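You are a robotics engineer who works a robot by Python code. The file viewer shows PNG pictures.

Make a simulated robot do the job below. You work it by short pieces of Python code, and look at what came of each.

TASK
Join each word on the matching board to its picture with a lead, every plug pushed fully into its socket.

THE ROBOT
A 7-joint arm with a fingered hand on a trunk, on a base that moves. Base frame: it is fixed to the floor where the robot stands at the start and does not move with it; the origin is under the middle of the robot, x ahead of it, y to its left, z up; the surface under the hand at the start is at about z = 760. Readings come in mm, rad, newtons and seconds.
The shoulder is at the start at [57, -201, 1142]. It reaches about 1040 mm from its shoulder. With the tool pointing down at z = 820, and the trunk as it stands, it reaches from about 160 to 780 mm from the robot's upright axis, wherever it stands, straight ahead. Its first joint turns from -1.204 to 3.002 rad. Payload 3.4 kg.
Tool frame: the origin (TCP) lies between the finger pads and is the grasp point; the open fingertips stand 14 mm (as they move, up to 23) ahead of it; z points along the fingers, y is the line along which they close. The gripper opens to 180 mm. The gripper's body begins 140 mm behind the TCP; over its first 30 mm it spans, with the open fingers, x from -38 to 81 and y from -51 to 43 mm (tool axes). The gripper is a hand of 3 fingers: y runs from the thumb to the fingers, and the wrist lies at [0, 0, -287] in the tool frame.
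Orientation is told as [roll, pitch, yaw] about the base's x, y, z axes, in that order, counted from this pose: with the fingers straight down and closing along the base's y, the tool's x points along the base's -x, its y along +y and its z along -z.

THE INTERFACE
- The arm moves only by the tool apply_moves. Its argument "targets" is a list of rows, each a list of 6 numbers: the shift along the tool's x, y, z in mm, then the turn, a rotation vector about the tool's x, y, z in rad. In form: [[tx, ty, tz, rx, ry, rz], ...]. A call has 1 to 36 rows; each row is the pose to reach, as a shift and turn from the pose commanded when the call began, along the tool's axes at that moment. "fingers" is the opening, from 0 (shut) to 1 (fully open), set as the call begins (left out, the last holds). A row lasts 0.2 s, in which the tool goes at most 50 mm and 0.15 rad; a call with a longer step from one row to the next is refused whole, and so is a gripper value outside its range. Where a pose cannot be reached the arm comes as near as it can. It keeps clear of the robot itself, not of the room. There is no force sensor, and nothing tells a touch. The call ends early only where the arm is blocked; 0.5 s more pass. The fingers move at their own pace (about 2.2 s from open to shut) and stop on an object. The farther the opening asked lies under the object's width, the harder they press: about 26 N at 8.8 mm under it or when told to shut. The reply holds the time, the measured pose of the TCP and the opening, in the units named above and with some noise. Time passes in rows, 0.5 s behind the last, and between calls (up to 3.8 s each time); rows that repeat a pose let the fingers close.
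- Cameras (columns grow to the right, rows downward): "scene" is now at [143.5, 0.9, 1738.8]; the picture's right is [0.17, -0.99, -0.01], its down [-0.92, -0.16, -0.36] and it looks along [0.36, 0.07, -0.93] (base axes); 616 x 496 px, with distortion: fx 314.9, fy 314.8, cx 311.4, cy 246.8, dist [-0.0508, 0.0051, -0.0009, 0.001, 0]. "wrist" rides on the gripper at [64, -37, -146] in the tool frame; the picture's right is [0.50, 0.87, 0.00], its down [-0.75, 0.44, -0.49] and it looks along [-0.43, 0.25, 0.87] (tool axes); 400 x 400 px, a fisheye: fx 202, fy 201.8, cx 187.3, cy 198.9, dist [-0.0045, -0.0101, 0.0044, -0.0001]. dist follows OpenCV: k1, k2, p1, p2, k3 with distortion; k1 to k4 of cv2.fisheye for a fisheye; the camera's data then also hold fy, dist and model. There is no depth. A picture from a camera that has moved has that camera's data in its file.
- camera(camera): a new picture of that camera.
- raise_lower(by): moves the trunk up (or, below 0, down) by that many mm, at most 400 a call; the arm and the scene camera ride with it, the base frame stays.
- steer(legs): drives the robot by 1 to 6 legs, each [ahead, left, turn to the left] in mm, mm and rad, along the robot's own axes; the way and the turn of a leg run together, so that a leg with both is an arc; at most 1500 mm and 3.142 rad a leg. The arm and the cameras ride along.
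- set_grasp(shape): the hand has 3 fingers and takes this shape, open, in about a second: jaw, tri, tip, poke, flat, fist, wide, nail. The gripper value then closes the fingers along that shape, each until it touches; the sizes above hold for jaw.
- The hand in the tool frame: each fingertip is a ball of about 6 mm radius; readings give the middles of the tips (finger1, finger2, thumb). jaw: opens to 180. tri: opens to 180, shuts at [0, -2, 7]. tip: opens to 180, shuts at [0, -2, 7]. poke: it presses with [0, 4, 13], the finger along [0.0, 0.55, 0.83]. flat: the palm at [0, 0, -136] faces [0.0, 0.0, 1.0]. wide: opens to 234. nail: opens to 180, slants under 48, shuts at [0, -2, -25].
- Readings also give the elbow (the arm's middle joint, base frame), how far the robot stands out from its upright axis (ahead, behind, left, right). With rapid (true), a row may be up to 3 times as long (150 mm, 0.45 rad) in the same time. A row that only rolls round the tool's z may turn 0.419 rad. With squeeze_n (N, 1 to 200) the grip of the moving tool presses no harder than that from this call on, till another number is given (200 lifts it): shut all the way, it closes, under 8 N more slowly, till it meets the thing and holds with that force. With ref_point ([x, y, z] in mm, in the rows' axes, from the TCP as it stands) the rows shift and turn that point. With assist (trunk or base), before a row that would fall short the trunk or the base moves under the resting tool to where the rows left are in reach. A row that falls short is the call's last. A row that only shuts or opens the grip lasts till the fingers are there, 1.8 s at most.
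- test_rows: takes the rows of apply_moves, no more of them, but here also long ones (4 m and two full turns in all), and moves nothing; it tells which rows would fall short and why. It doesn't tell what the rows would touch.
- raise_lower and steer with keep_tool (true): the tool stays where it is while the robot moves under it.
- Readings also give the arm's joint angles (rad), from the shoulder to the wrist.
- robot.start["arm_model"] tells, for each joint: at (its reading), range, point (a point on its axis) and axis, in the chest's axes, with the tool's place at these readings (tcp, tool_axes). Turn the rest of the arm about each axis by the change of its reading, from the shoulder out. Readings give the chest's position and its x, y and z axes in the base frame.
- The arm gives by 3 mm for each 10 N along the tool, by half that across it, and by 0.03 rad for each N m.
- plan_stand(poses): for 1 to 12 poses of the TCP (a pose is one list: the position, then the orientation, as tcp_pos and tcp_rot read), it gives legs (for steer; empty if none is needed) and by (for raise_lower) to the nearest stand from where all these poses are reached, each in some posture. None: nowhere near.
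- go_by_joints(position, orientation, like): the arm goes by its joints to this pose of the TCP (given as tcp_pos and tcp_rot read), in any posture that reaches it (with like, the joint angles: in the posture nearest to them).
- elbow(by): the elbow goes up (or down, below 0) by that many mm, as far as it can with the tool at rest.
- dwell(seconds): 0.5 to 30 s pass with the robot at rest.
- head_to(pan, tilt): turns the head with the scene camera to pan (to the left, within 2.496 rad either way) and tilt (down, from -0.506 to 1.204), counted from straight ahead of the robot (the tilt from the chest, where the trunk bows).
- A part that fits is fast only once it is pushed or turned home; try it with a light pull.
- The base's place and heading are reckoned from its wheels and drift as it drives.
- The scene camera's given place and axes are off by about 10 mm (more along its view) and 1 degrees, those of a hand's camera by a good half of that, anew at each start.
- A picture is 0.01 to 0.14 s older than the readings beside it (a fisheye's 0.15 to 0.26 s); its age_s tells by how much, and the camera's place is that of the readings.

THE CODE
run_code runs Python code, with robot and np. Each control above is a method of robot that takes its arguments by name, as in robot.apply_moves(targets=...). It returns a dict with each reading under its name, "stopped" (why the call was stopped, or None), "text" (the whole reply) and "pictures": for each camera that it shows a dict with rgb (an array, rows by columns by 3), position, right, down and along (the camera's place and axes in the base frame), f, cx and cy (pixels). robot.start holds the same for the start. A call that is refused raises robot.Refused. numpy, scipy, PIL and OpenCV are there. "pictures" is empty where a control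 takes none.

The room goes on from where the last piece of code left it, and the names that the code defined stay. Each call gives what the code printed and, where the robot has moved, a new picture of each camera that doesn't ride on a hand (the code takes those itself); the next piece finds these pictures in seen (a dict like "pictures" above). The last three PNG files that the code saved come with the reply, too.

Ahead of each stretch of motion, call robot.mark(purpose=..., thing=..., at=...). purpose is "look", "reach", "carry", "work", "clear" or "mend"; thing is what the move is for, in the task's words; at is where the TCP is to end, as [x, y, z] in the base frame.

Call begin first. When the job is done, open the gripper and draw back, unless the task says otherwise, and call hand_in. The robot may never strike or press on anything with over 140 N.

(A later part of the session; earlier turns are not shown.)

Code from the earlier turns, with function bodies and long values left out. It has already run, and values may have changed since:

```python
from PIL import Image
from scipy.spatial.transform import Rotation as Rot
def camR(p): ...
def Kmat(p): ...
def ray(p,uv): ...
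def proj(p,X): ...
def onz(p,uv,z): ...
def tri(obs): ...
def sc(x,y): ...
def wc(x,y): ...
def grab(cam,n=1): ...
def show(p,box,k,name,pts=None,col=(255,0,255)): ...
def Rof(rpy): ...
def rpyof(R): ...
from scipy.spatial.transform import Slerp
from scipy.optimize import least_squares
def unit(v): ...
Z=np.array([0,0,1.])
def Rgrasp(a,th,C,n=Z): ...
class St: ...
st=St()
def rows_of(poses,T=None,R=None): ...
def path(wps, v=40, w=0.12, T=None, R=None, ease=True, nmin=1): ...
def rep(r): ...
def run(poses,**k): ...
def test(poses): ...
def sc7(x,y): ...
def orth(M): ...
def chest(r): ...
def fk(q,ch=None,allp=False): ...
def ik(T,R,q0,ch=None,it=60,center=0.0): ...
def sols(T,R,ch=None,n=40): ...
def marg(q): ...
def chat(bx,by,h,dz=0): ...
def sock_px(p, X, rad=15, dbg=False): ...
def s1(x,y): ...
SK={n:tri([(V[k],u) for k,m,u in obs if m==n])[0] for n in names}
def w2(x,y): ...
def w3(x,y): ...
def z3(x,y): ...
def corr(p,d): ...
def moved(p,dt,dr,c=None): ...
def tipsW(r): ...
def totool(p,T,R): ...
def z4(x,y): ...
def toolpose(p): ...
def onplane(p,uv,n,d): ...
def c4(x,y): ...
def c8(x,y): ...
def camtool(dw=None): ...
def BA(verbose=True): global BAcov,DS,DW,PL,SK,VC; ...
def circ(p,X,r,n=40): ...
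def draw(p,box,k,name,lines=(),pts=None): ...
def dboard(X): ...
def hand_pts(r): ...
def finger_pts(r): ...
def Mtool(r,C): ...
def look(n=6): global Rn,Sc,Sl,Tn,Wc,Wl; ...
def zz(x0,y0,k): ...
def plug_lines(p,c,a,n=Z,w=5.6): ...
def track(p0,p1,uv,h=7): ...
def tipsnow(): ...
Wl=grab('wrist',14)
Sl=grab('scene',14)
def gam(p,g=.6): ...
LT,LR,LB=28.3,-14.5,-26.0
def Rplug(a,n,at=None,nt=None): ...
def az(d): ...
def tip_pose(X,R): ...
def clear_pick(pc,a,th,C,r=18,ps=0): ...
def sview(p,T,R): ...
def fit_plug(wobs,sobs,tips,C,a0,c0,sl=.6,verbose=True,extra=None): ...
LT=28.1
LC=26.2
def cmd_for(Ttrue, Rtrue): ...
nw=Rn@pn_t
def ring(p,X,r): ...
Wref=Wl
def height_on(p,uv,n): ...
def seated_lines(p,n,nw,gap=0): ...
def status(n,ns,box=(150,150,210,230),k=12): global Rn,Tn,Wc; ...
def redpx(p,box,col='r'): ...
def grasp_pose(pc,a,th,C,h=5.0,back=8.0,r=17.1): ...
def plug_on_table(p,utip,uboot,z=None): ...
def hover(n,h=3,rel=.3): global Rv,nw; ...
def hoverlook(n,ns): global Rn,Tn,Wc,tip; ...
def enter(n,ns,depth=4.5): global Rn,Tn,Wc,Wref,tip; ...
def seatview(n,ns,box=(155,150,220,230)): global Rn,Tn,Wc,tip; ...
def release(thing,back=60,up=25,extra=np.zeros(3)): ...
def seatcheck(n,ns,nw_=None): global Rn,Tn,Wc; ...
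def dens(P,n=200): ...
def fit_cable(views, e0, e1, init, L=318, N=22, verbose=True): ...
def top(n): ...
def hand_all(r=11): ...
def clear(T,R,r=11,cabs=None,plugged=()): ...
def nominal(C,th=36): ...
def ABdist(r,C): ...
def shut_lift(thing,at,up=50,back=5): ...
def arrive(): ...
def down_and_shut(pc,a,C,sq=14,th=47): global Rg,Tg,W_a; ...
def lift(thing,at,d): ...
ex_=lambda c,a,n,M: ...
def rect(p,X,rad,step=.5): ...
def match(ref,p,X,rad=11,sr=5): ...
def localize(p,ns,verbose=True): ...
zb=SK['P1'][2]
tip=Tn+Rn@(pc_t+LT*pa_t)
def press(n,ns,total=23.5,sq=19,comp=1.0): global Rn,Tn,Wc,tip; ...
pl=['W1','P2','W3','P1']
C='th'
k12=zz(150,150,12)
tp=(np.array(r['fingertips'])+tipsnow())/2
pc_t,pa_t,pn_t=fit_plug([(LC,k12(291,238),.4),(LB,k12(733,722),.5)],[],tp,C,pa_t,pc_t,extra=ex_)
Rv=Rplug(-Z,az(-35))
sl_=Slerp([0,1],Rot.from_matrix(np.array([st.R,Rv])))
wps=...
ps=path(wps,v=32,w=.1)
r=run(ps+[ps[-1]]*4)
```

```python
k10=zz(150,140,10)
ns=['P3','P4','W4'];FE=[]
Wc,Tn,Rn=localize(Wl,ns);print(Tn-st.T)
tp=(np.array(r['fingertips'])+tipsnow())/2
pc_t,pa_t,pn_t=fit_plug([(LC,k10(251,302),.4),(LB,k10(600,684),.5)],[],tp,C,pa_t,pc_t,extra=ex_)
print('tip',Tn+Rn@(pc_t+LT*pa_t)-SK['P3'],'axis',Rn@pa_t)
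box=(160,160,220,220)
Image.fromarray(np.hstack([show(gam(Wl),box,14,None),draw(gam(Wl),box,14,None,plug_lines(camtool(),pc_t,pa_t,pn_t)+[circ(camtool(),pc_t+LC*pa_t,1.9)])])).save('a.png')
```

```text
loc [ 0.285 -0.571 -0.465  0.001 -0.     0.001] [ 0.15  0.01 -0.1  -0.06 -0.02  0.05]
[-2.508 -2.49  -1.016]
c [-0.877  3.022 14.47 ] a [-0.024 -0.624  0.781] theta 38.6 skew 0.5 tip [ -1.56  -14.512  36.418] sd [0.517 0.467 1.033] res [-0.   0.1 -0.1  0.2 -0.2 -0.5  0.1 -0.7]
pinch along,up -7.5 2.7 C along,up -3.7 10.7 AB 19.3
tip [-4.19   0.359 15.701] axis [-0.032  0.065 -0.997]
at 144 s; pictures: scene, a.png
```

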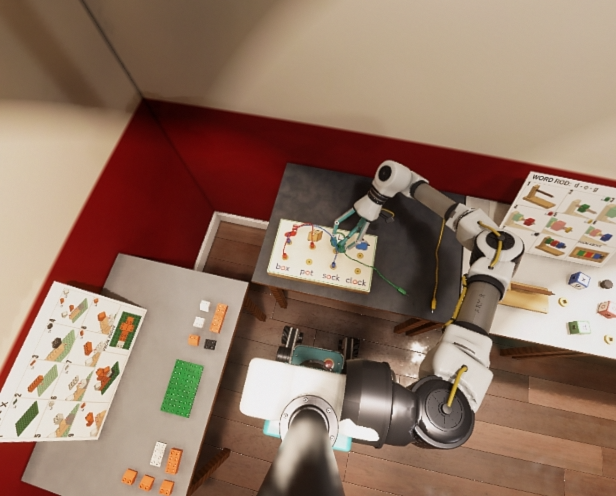

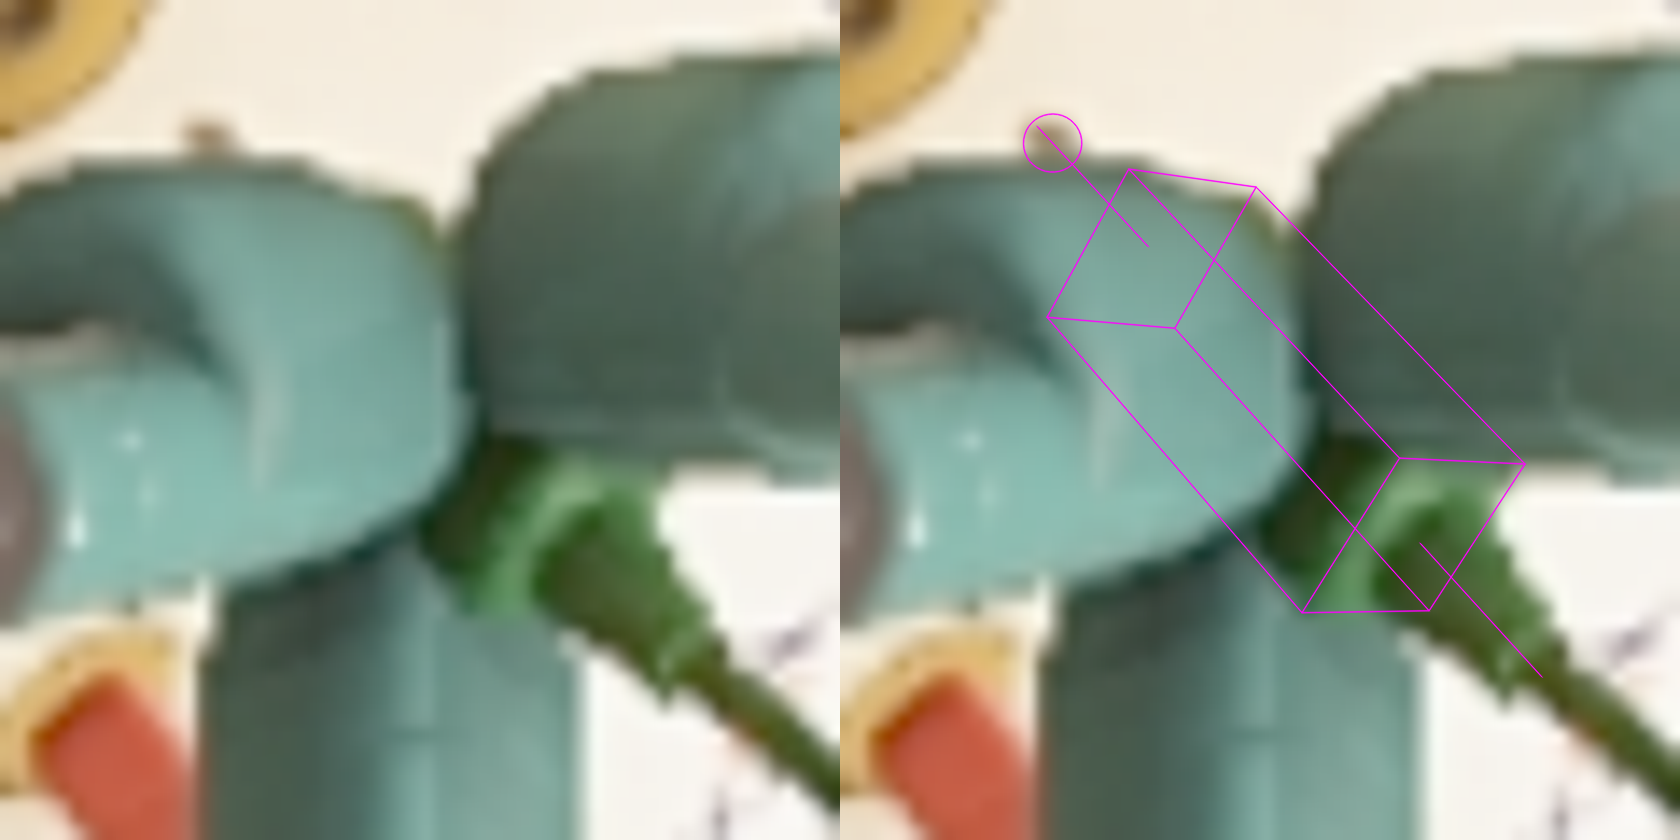

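```python
n='P3'
robot.mark(purpose='work',thing='green plug into the socket of the clock picture',at=(tip_pose(SK[n]+[0,0,-13.5],Rplug(-Z,Rn@pn_t))[0]).tolist())
ps=path([hover(n)],v=6);r=run(ps+[ps[-1]]*3);hoverlook(n,ns)
```

```text
t 145.6 stopped None tcp [473.  164.  839.5] err(base) [-1.495  1.214 -1.024] rot err [0.005 0.003 0.   ] grip 6.5
  tips [[9.1, 5.5, 6.9], [-10.1, 5.9, 6.7], [0.1, -2.9, 4.4]] q [1.407, 0.463, -1.906, 1.159, -0.897, 1.361, 1.147] elbow [375.3, -174.1, 1184.0]
cam-tool [472.598 162.657 838.376] [-1.897 -0.129 -2.147] [ 0.004  0.001 -0.002]
loc [ 2.049  0.382  3.676  0.004 -0.003  0.   ] [ 0.12  0.64  0.12 -0.21 -0.47 -0.03]
off [0.152 0.253 1.529] tip [0.984 1.136 4.842] axis [ 0.002  0.003 -1.   ]
box (152, 147, 192, 187)
at 146 s; pictures: scene, a.png
```

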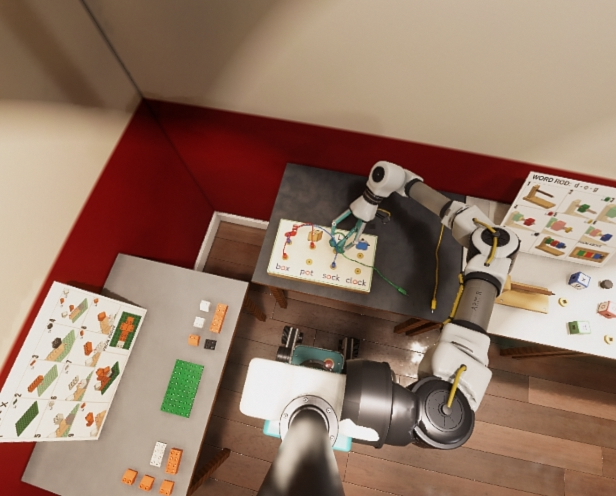

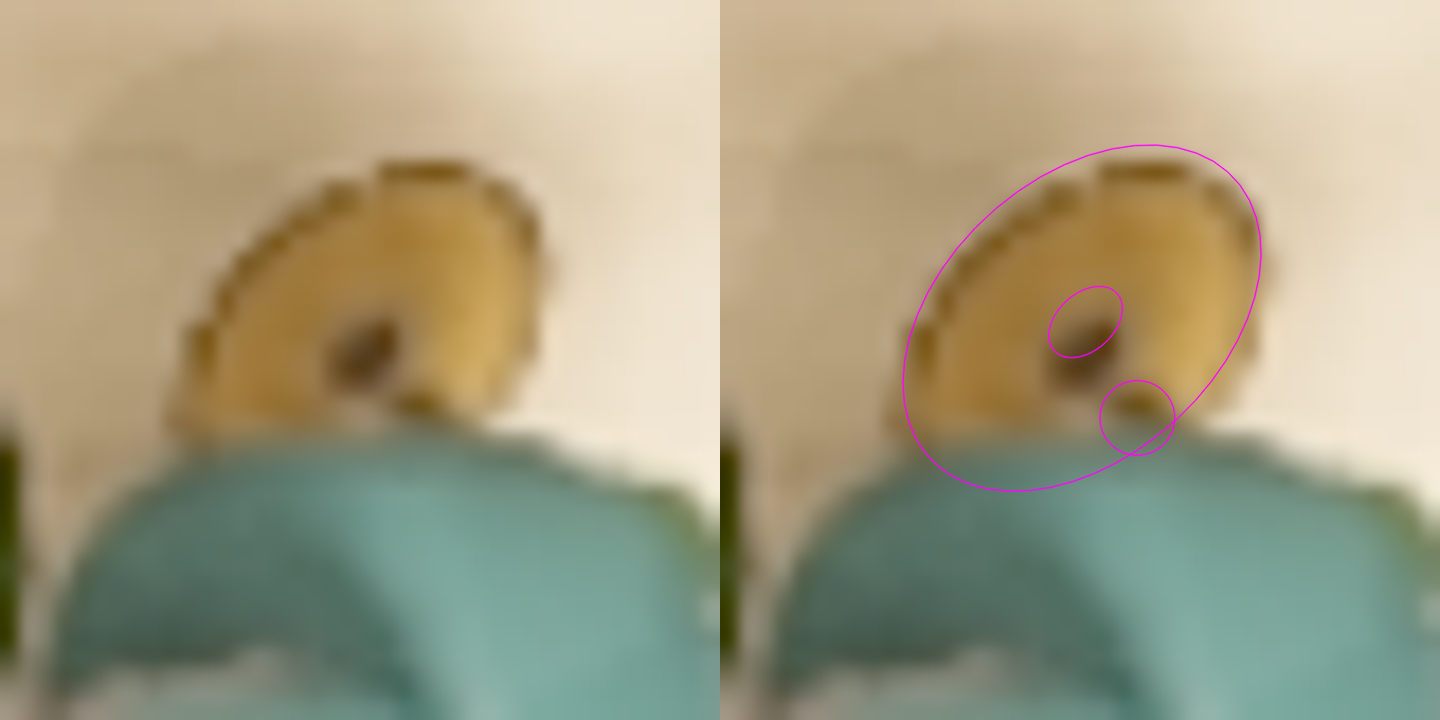

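```python
def localize(p,ns,verbose=True,man=()):
    p=corr(p,DW);us=[sock_px(p,SK[n]) for n in ns];X=[SK[n] for n in ns];T,R=toolpose(Wl)
    for n_,u in man: us.append(u);X.append(SK[n_])
    for ref,Y in FE:
        u,q=match(ref,p,Y)
        if q>.75: us.append(u);X.append(Y)
    X=np.array(X);us=np.array(us)
    f=lambda x:np.r_[((np.atleast_2d(proj(moved(p,x[:3],x[3:],T),X))-us)/.15).ravel(),x[:3]/1.0,x[3:]/.002]
    o=least_squares(f,np.zeros(6),loss='soft_l1',f_scale=2,x_scale='jac');x=o.x
    if verbose: print('loc',x,(o.fun[:-6]*.15).round(2))
    return moved(p,x[:3],x[3:],T),T+x[:3],Rot.from_rotvec(x[3:]).as_matrix()@R
def hoverdraw(n,box=None):
    global tip
    tip=Tn+Rn@(pc_t+LT*pa_t);print('off',Tn-st.T,'tip',tip-SK[n],'axis',Rn@pa_t)
    u=proj(Wc,SK[n]);box=box or (round(u[0])-20,round(u[1])-17,round(u[0])+20,round(u[1])+23);print('box',box)
    Image.fromarray(np.hstack([show(gam(Wl),box,18,None),draw(gam(Wl),box,18,None,[ring(Wc,SK[n],10.7),ring(Wc,SK[n],2.2),circ(camtool(),pc_t+LC*pa_t,1.9)])])).save('a.png')
h18=zz(152,147,18)
Wc,Tn,Rn=localize(Wl,['P4','W4']);print(Tn-st.T,proj(Wc,SK['P3']),h18(363,355))
Wc,Tn,Rn=localize(Wl,['P4','W4'],man=[('P3',h18(363,355))]);hoverdraw('P3',(152,147,192,187));show(Wl,(0,0,400,400),3,'b.png')
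```

```text
loc [ 0.968  1.049  1.186 -0.     0.001  0.   ] [-0.06  0.01  0.07  0.01]
[-0.929  0.92  -0.961] [171.984 165.944] [171.694 166.25 ]
loc [0.6   1.178 0.835 0.    0.001 0.001] [-0.18  0.01  0.11  0.06  0.1  -0.05]
off [-1.298  1.049 -1.312] tip [-0.625  1.791  2.01 ] axis [-0.002 -0.001 -1.   ]
box (152, 147, 192, 187)
at 146 s; pictures: a.png, b.png
```

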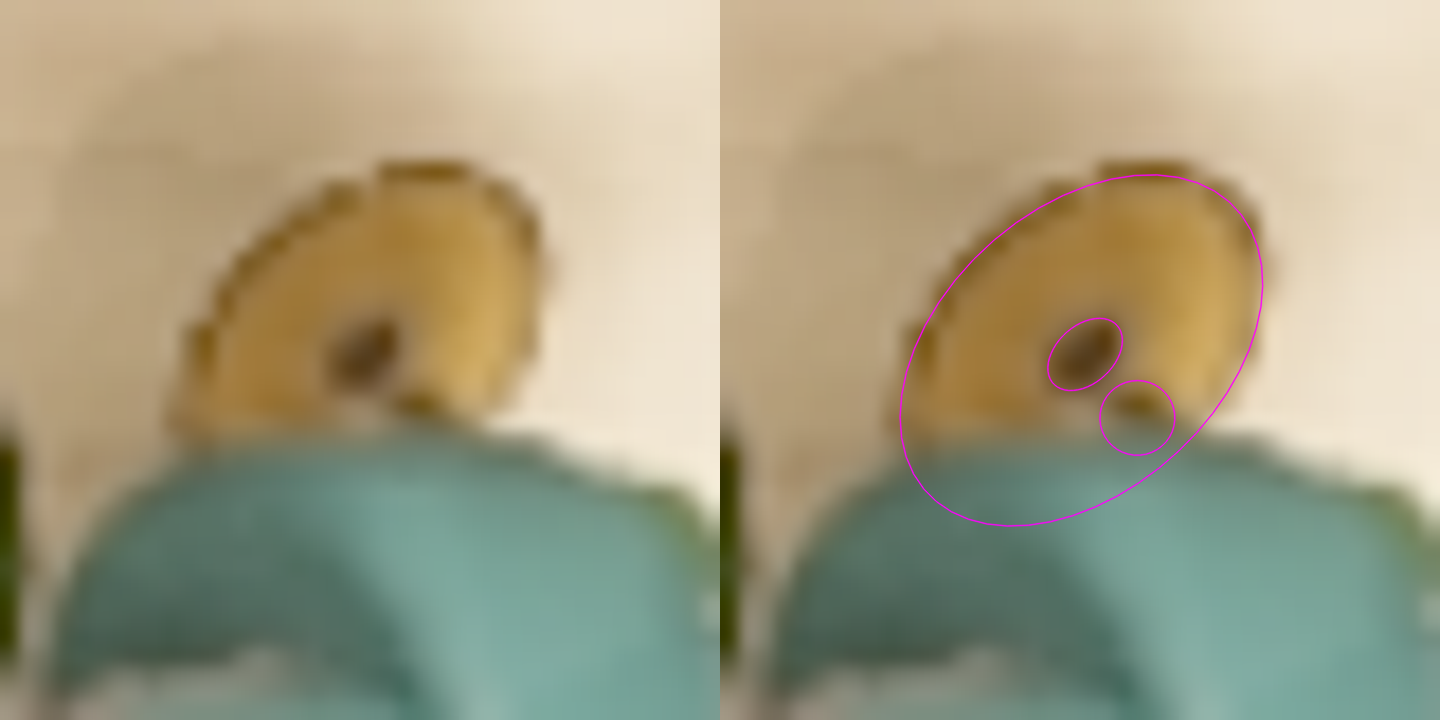

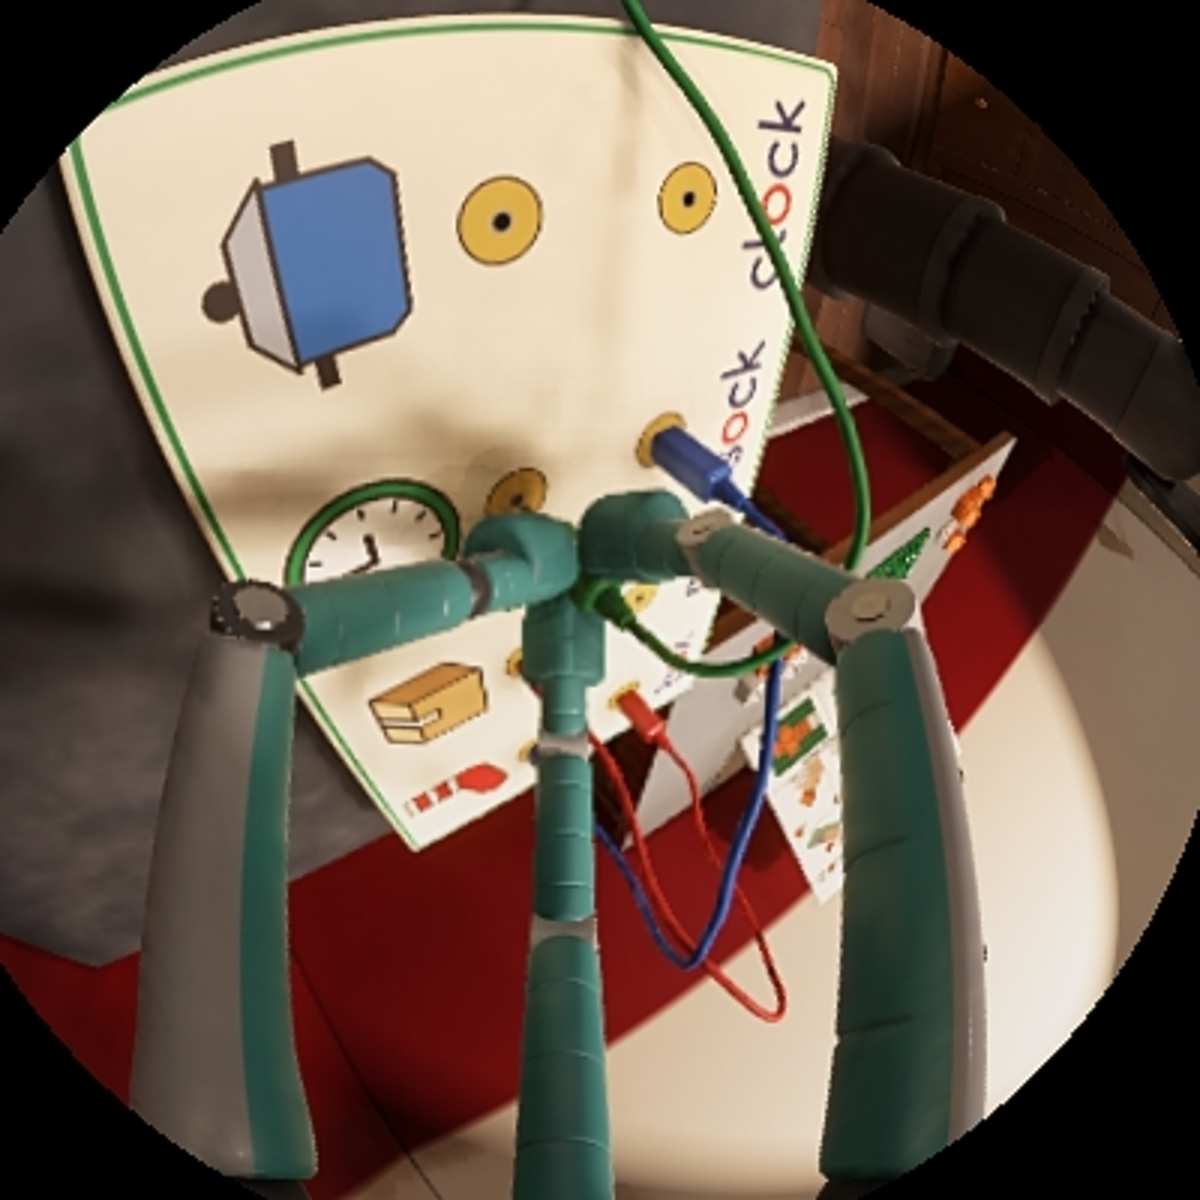

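```python
print(zb)
FE=[(Wc,onz(Wc,w3(u,v),zb)) for u,v in [(228,302),(285,170),(325,365),(395,505),(430,703),(745,365)]]
ns=['P4','W4']
r=enter('P3',ns,depth=5)
```

```text
799.6804699818994
t 147.3 stopped None tcp [475.1 160.7 835.3] err(base) [-0.021 -0.295  1.787] rot err [ 0.006  0.002 -0.001] grip 6.5
  tips [[9.1, 5.5, 6.9], [-10.1, 5.9, 6.7], [0.1, -2.9, 4.4]] q [1.4, 0.464, -1.906, 1.148, -0.899, 1.361, 1.136] elbow [377.5, -173.1, 1183.1]
cam-tool [474.974 162.878 834.65 ] [-0.147  1.883  1.137] [ 0.006  0.002 -0.003]
loc [-0.71  -1.625 -0.027 -0.    -0.     0.002] [-0.22 -0.    0.17  0.03  0.01 -0.01  0.   -0.   -0.02 -0.02  0.14  0.03 -0.06 -0.07]
off [-0.857  0.258  1.109] tip (if not slipped) [ 0.449 -0.699 -2.562] axis [-0.002  0.002 -1.   ]
at 147 s; pictures: scene, a.png
```

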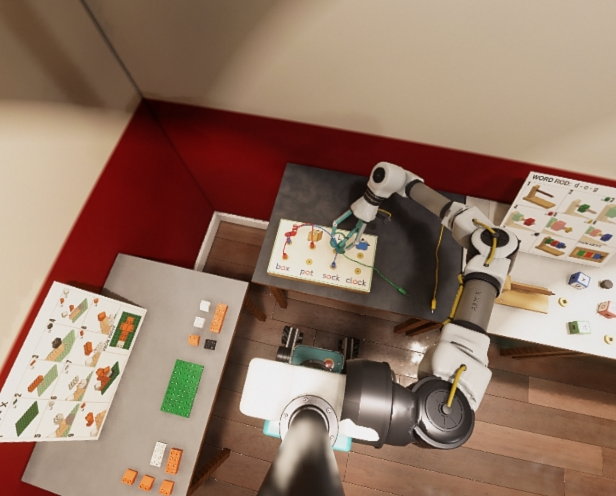

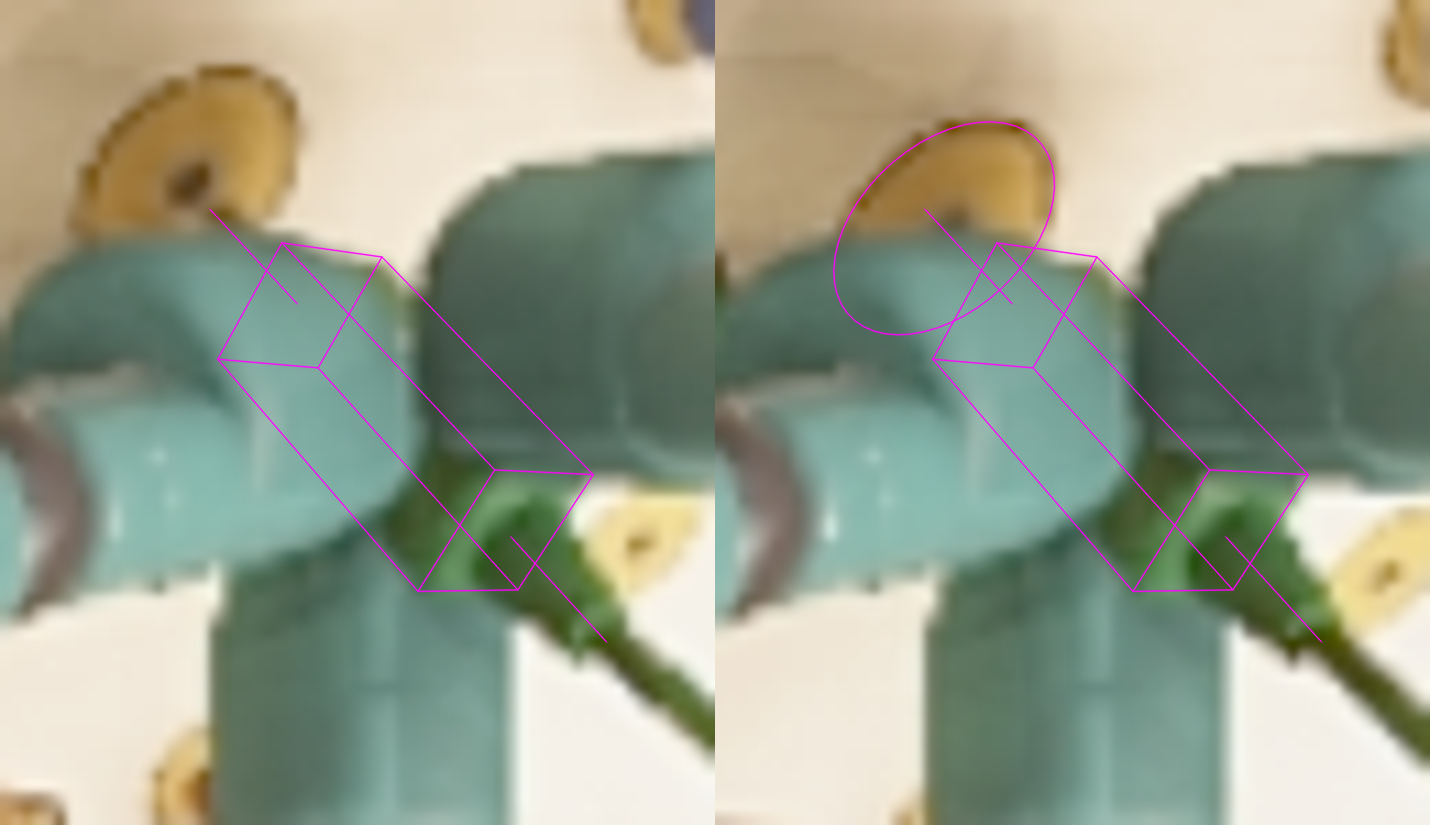

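```python
box=(160,155,190,180)
Image.fromarray(np.hstack([show(gam(Wl),box,26,None),draw(gam(Wl),box,26,None,[ring(Wc,SK[n],10.7),ring(Wc,SK[n],2.2),circ(camtool(),pc_t+LC*pa_t,1.9)])])).save('a.png')
A=Wref['rgb'].astype(float);B=Wl['rgb'].astype(float)
Image.fromarray(np.hstack([show(gam(Wref),(185,185,220,220),22,None),show(gam(Wl),(185,185,220,220),22,None)])).save('b.png')
```

```text
at 147 s; pictures: a.png, b.png
```

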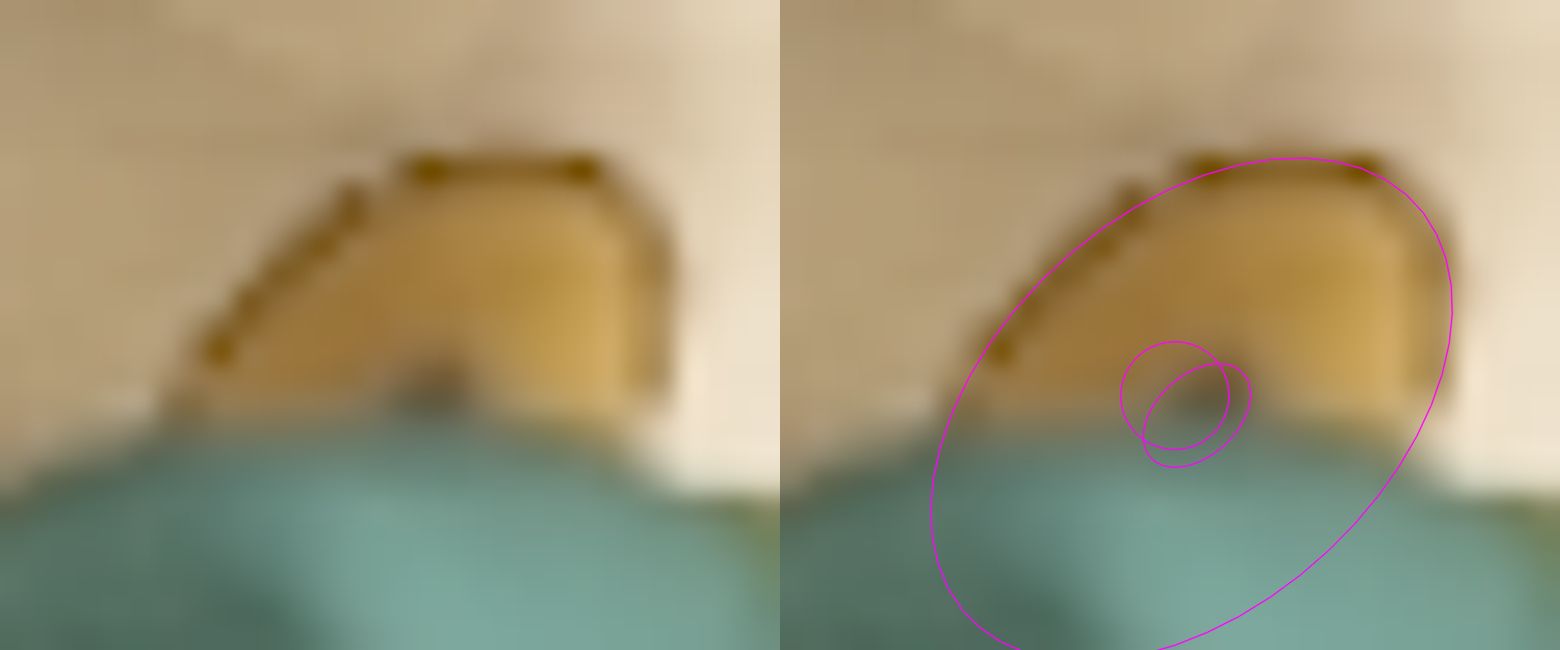

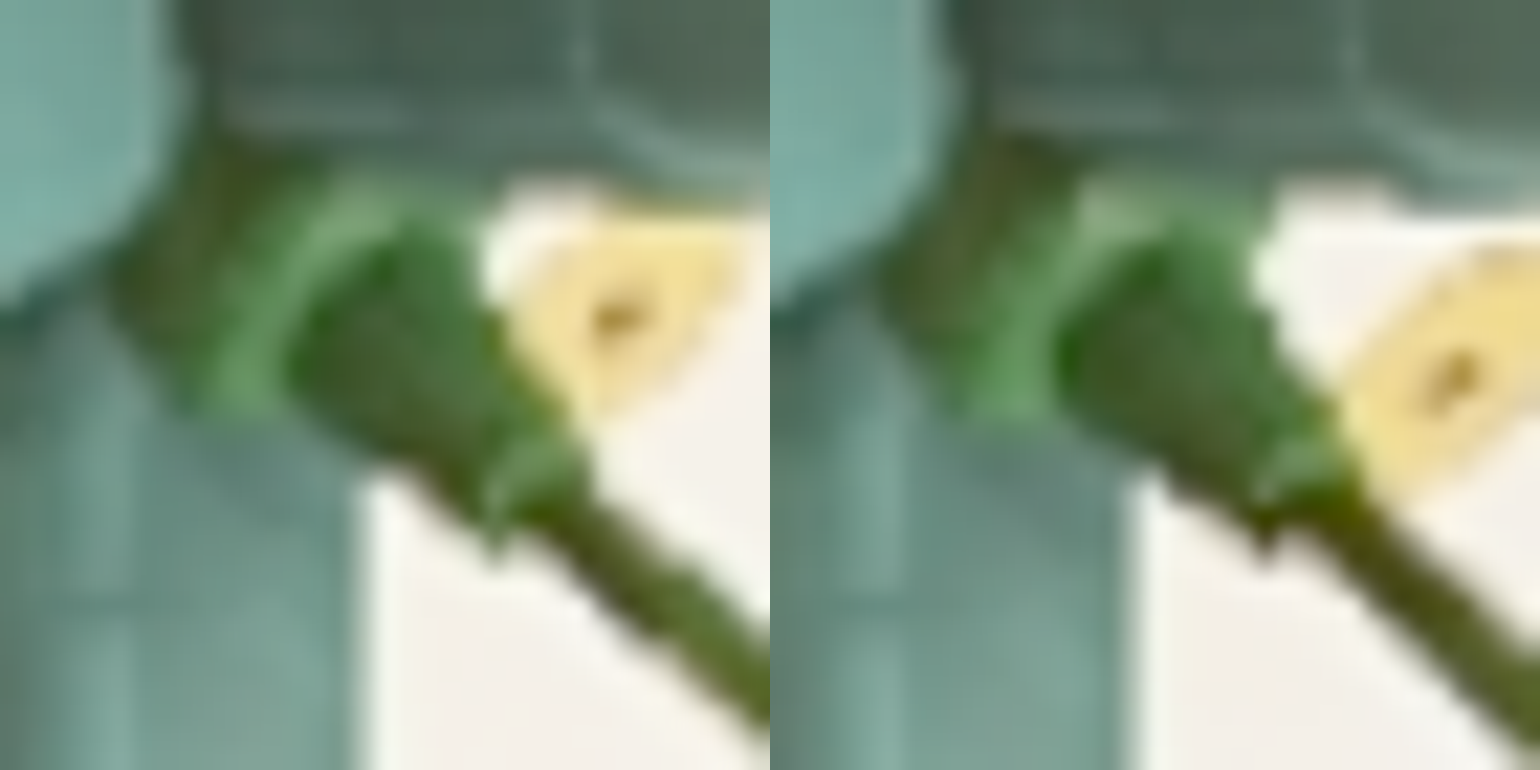

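```python
r=press('P3',ns)
```

```text
every row is in reach
fingertips at the last pose, as now bent (base frame): [[462.0, 159.0, 810.0], [472.0, 175.0, 810.0], [473.0, 162.0, 807.0]]
t 150.5 stopped None tcp [477.8 160.6 813.8] err(base) [ 3.766 -1.391  1.224] rot err [ 0.    -0.    -0.006] grip 0.7
  tips [[6.8, -4.0, 6.5], [-6.2, -2.2, 5.4], [0.2, 7.0, 0.9]] q [1.368, 0.442, -1.913, 1.103, -0.908, 1.351, 1.112] elbow [378.5, -165.0, 1169.3]
cam-tool [478.129 160.062 814.044] [ 4.095 -1.928  1.468] [-0.    -0.    -0.003]
loc [-0.934  0.674 -1.261 -0.     0.001 -0.   ] [-0.19 -0.07  0.14 -0.02 -0.04 -0.1   0.09  0.15  0.15  0.04 -0.13  0.01 -0.05  0.04  0.02 -0.07]
off [ 3.161 -1.255  0.206] tip (if not slipped) [  3.457  -1.449 -24.466] axis [-0.001 -0.005 -1.   ]
at 151 s; pictures: scene, a.png
```

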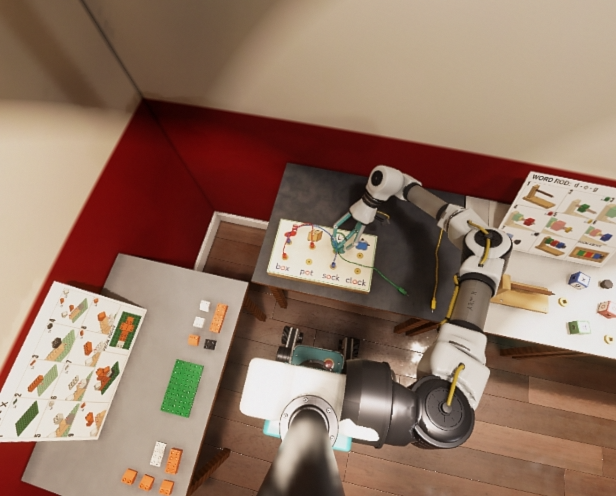

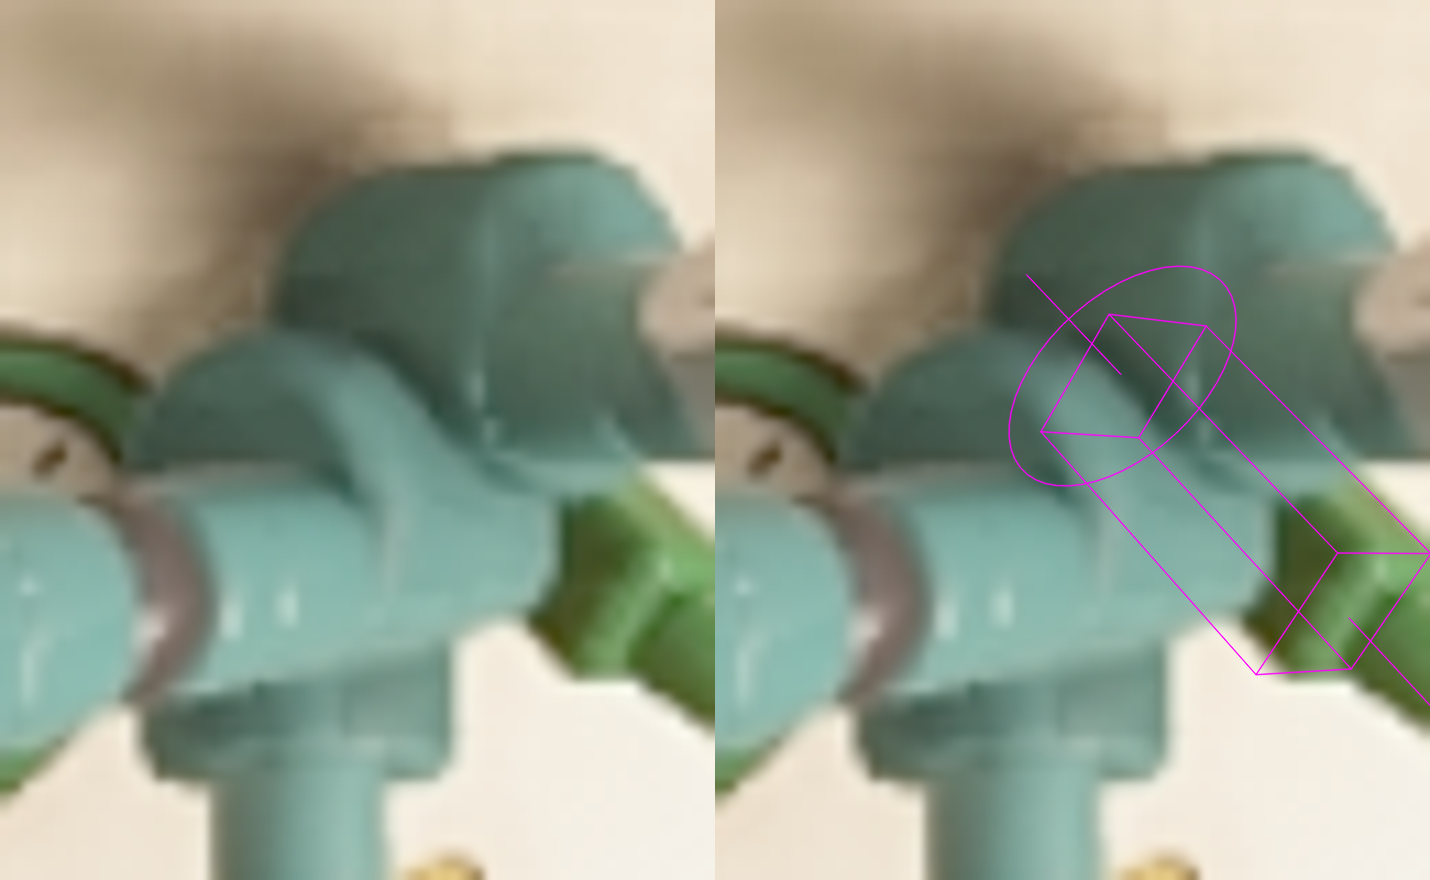

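```python
box=(170,160,250,240)
Image.fromarray(np.hstack([draw(gam(Wl),box,11,None),draw(gam(Wl),box,11,None,seated_lines(Wc,n,Rn@pn_t,-.6)+[ring(Wc,SK[n],10.7)])])).save('a.png')
show(Wl,(0,0,400,400),3,'b.png');show(Sl,(310,220,380,280),16,'c.png')
print(Tn+np.array(r['fingertips'])@Rn.T-SK[n])
```

```text
[[  7.25  -13.687   5.723]
 [ 14.521  -2.824   7.33 ]
 [  7.317  -5.076  16.758]]
at 151 s; pictures: a.png, b.png, c.png
```

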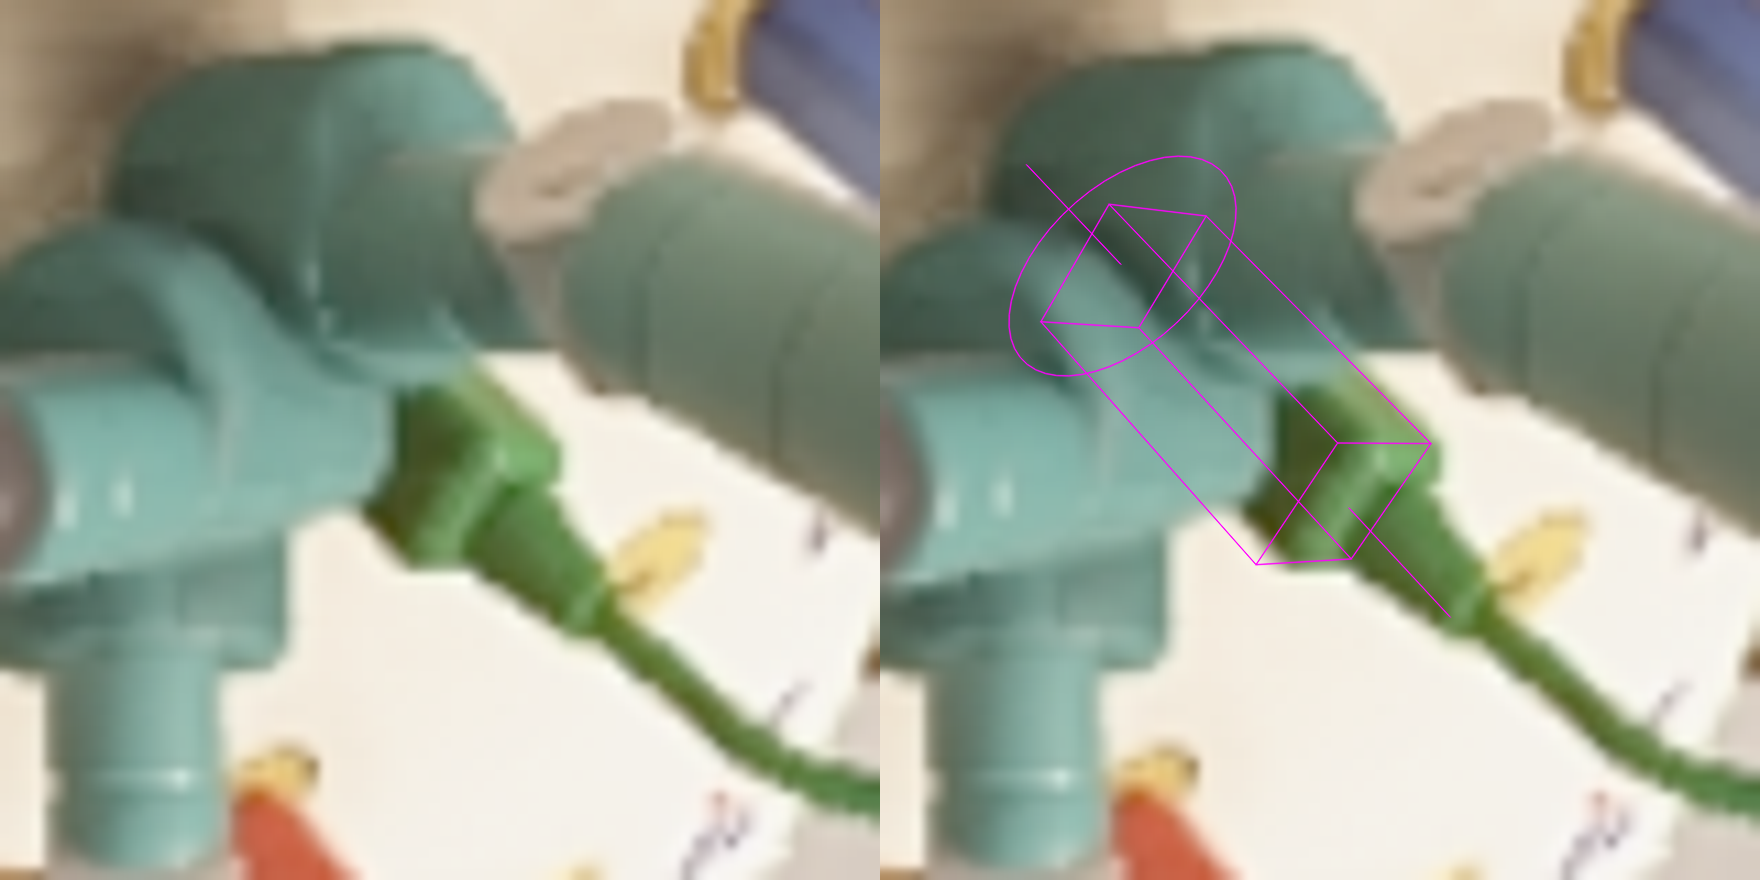

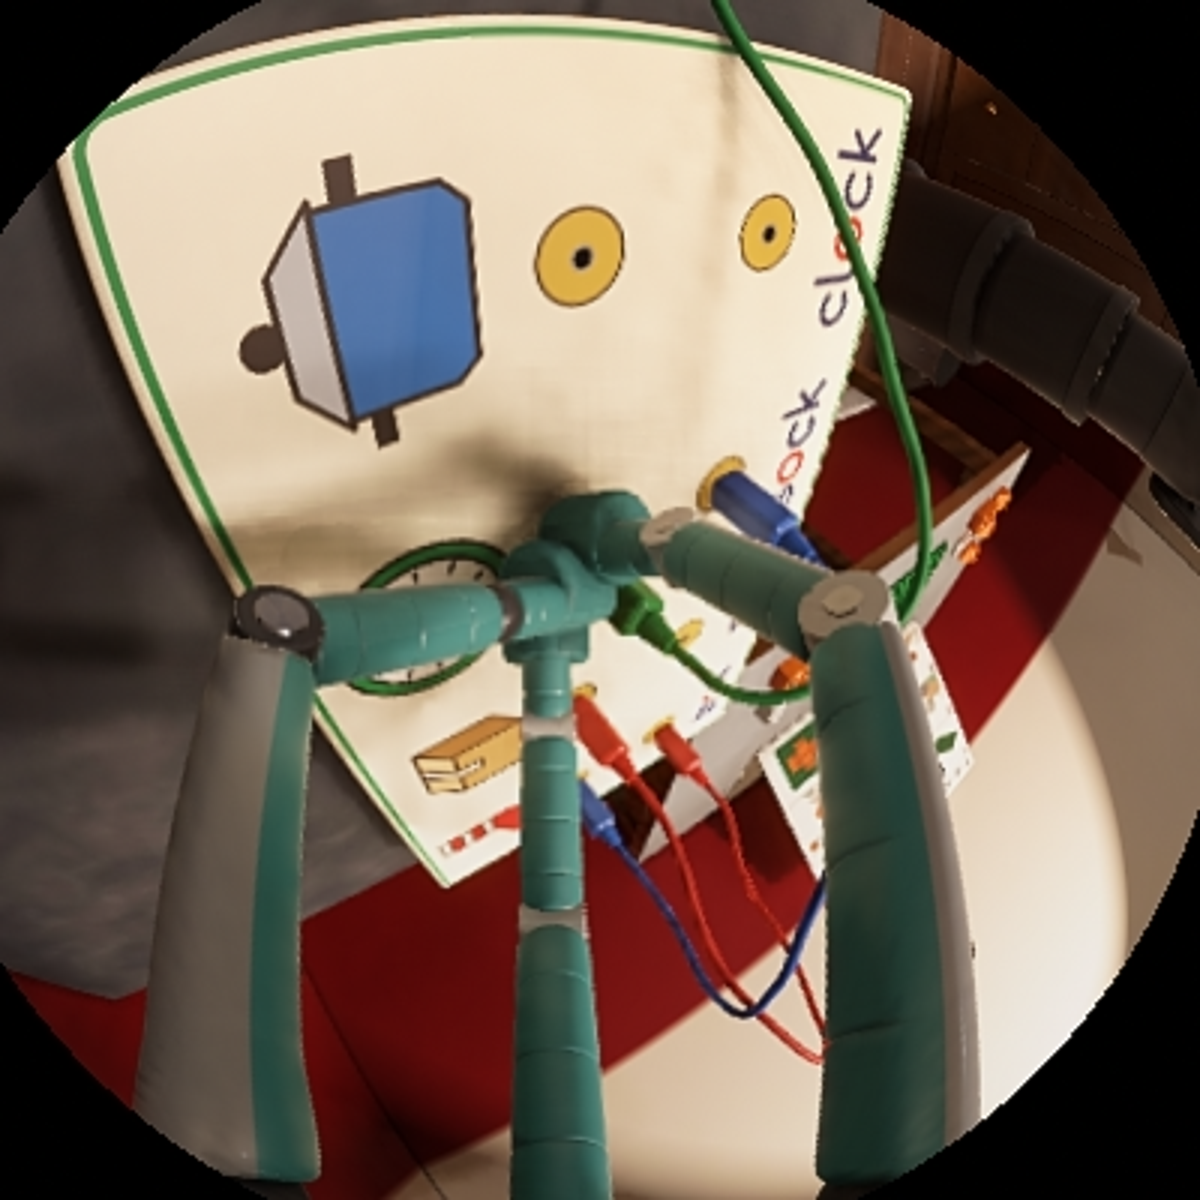

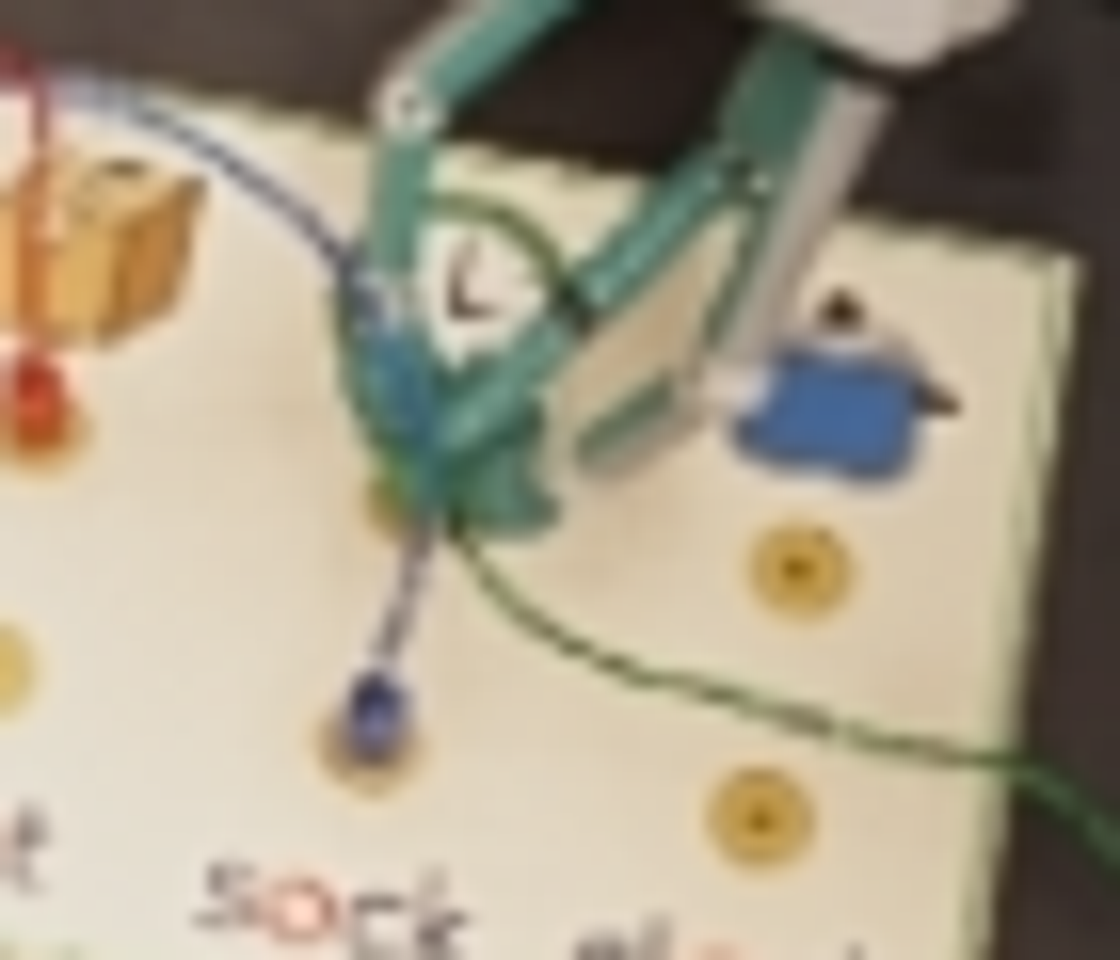

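```python
nh=unit(np.r_[nw[:2],0]);off=Tn-st.T
Te=st.T+nh*8-st.R[:,2]*30+[0,0,8]
robot.mark(purpose='clear',thing='green plug in the socket of the clock picture',at=Te.tolist())
ps=path([(st.T+nh*8+[0,0,1],st.R)],v=4)
r=run(ps)
ps=path([(Te,st.R)],v=12)
r=run(ps+[ps[-1]]*3,fingers=34/180)
seatcheck('P3',ns)
```

```text
t 152.0 stopped None tcp [480.7 158.3 814.6] err(base) [0.128 0.919 1.024] rot err [ 0.001  0.002 -0.001] grip 0.0
  tips [[4.5, -2.1, 6.4], [-5.9, -1.9, 7.4], [0.5, 7.9, 2.6]] q [1.368, 0.44, -1.911, 1.087, -0.904, 1.363, 1.1] elbow [378.5, -165.0, 1169.3]
t 153.5 stopped None tcp [497.3 144.9 843.9] err(base) [ 1.375 -1.828 -0.145] rot err [-0.001  0.002 -0.003] grip 34.9
  tips [[20.3, 11.9, 6.7], [-19.8, 11.1, 7.3], [-0.6, -23.4, 6.9]] q [1.408, 0.452, -1.897, 1.068, -0.89, 1.421, 1.093] elbow [378.8, -167.5, 1187.9]
cam-tool [496.34  146.27  842.269] [ 0.415 -0.458 -1.775] [-0.001  0.003 -0.002]
loc [-0.672 -0.014  0.763 -0.    -0.     0.001] [-0.18  0.    0.07  0.05  0.04  0.03 -0.01 -0.12  0.08  0.1   0.   -0.08]
box (175, 148, 225, 208)
at 154 s; pictures: scene, a.png, b.png, c.png
```

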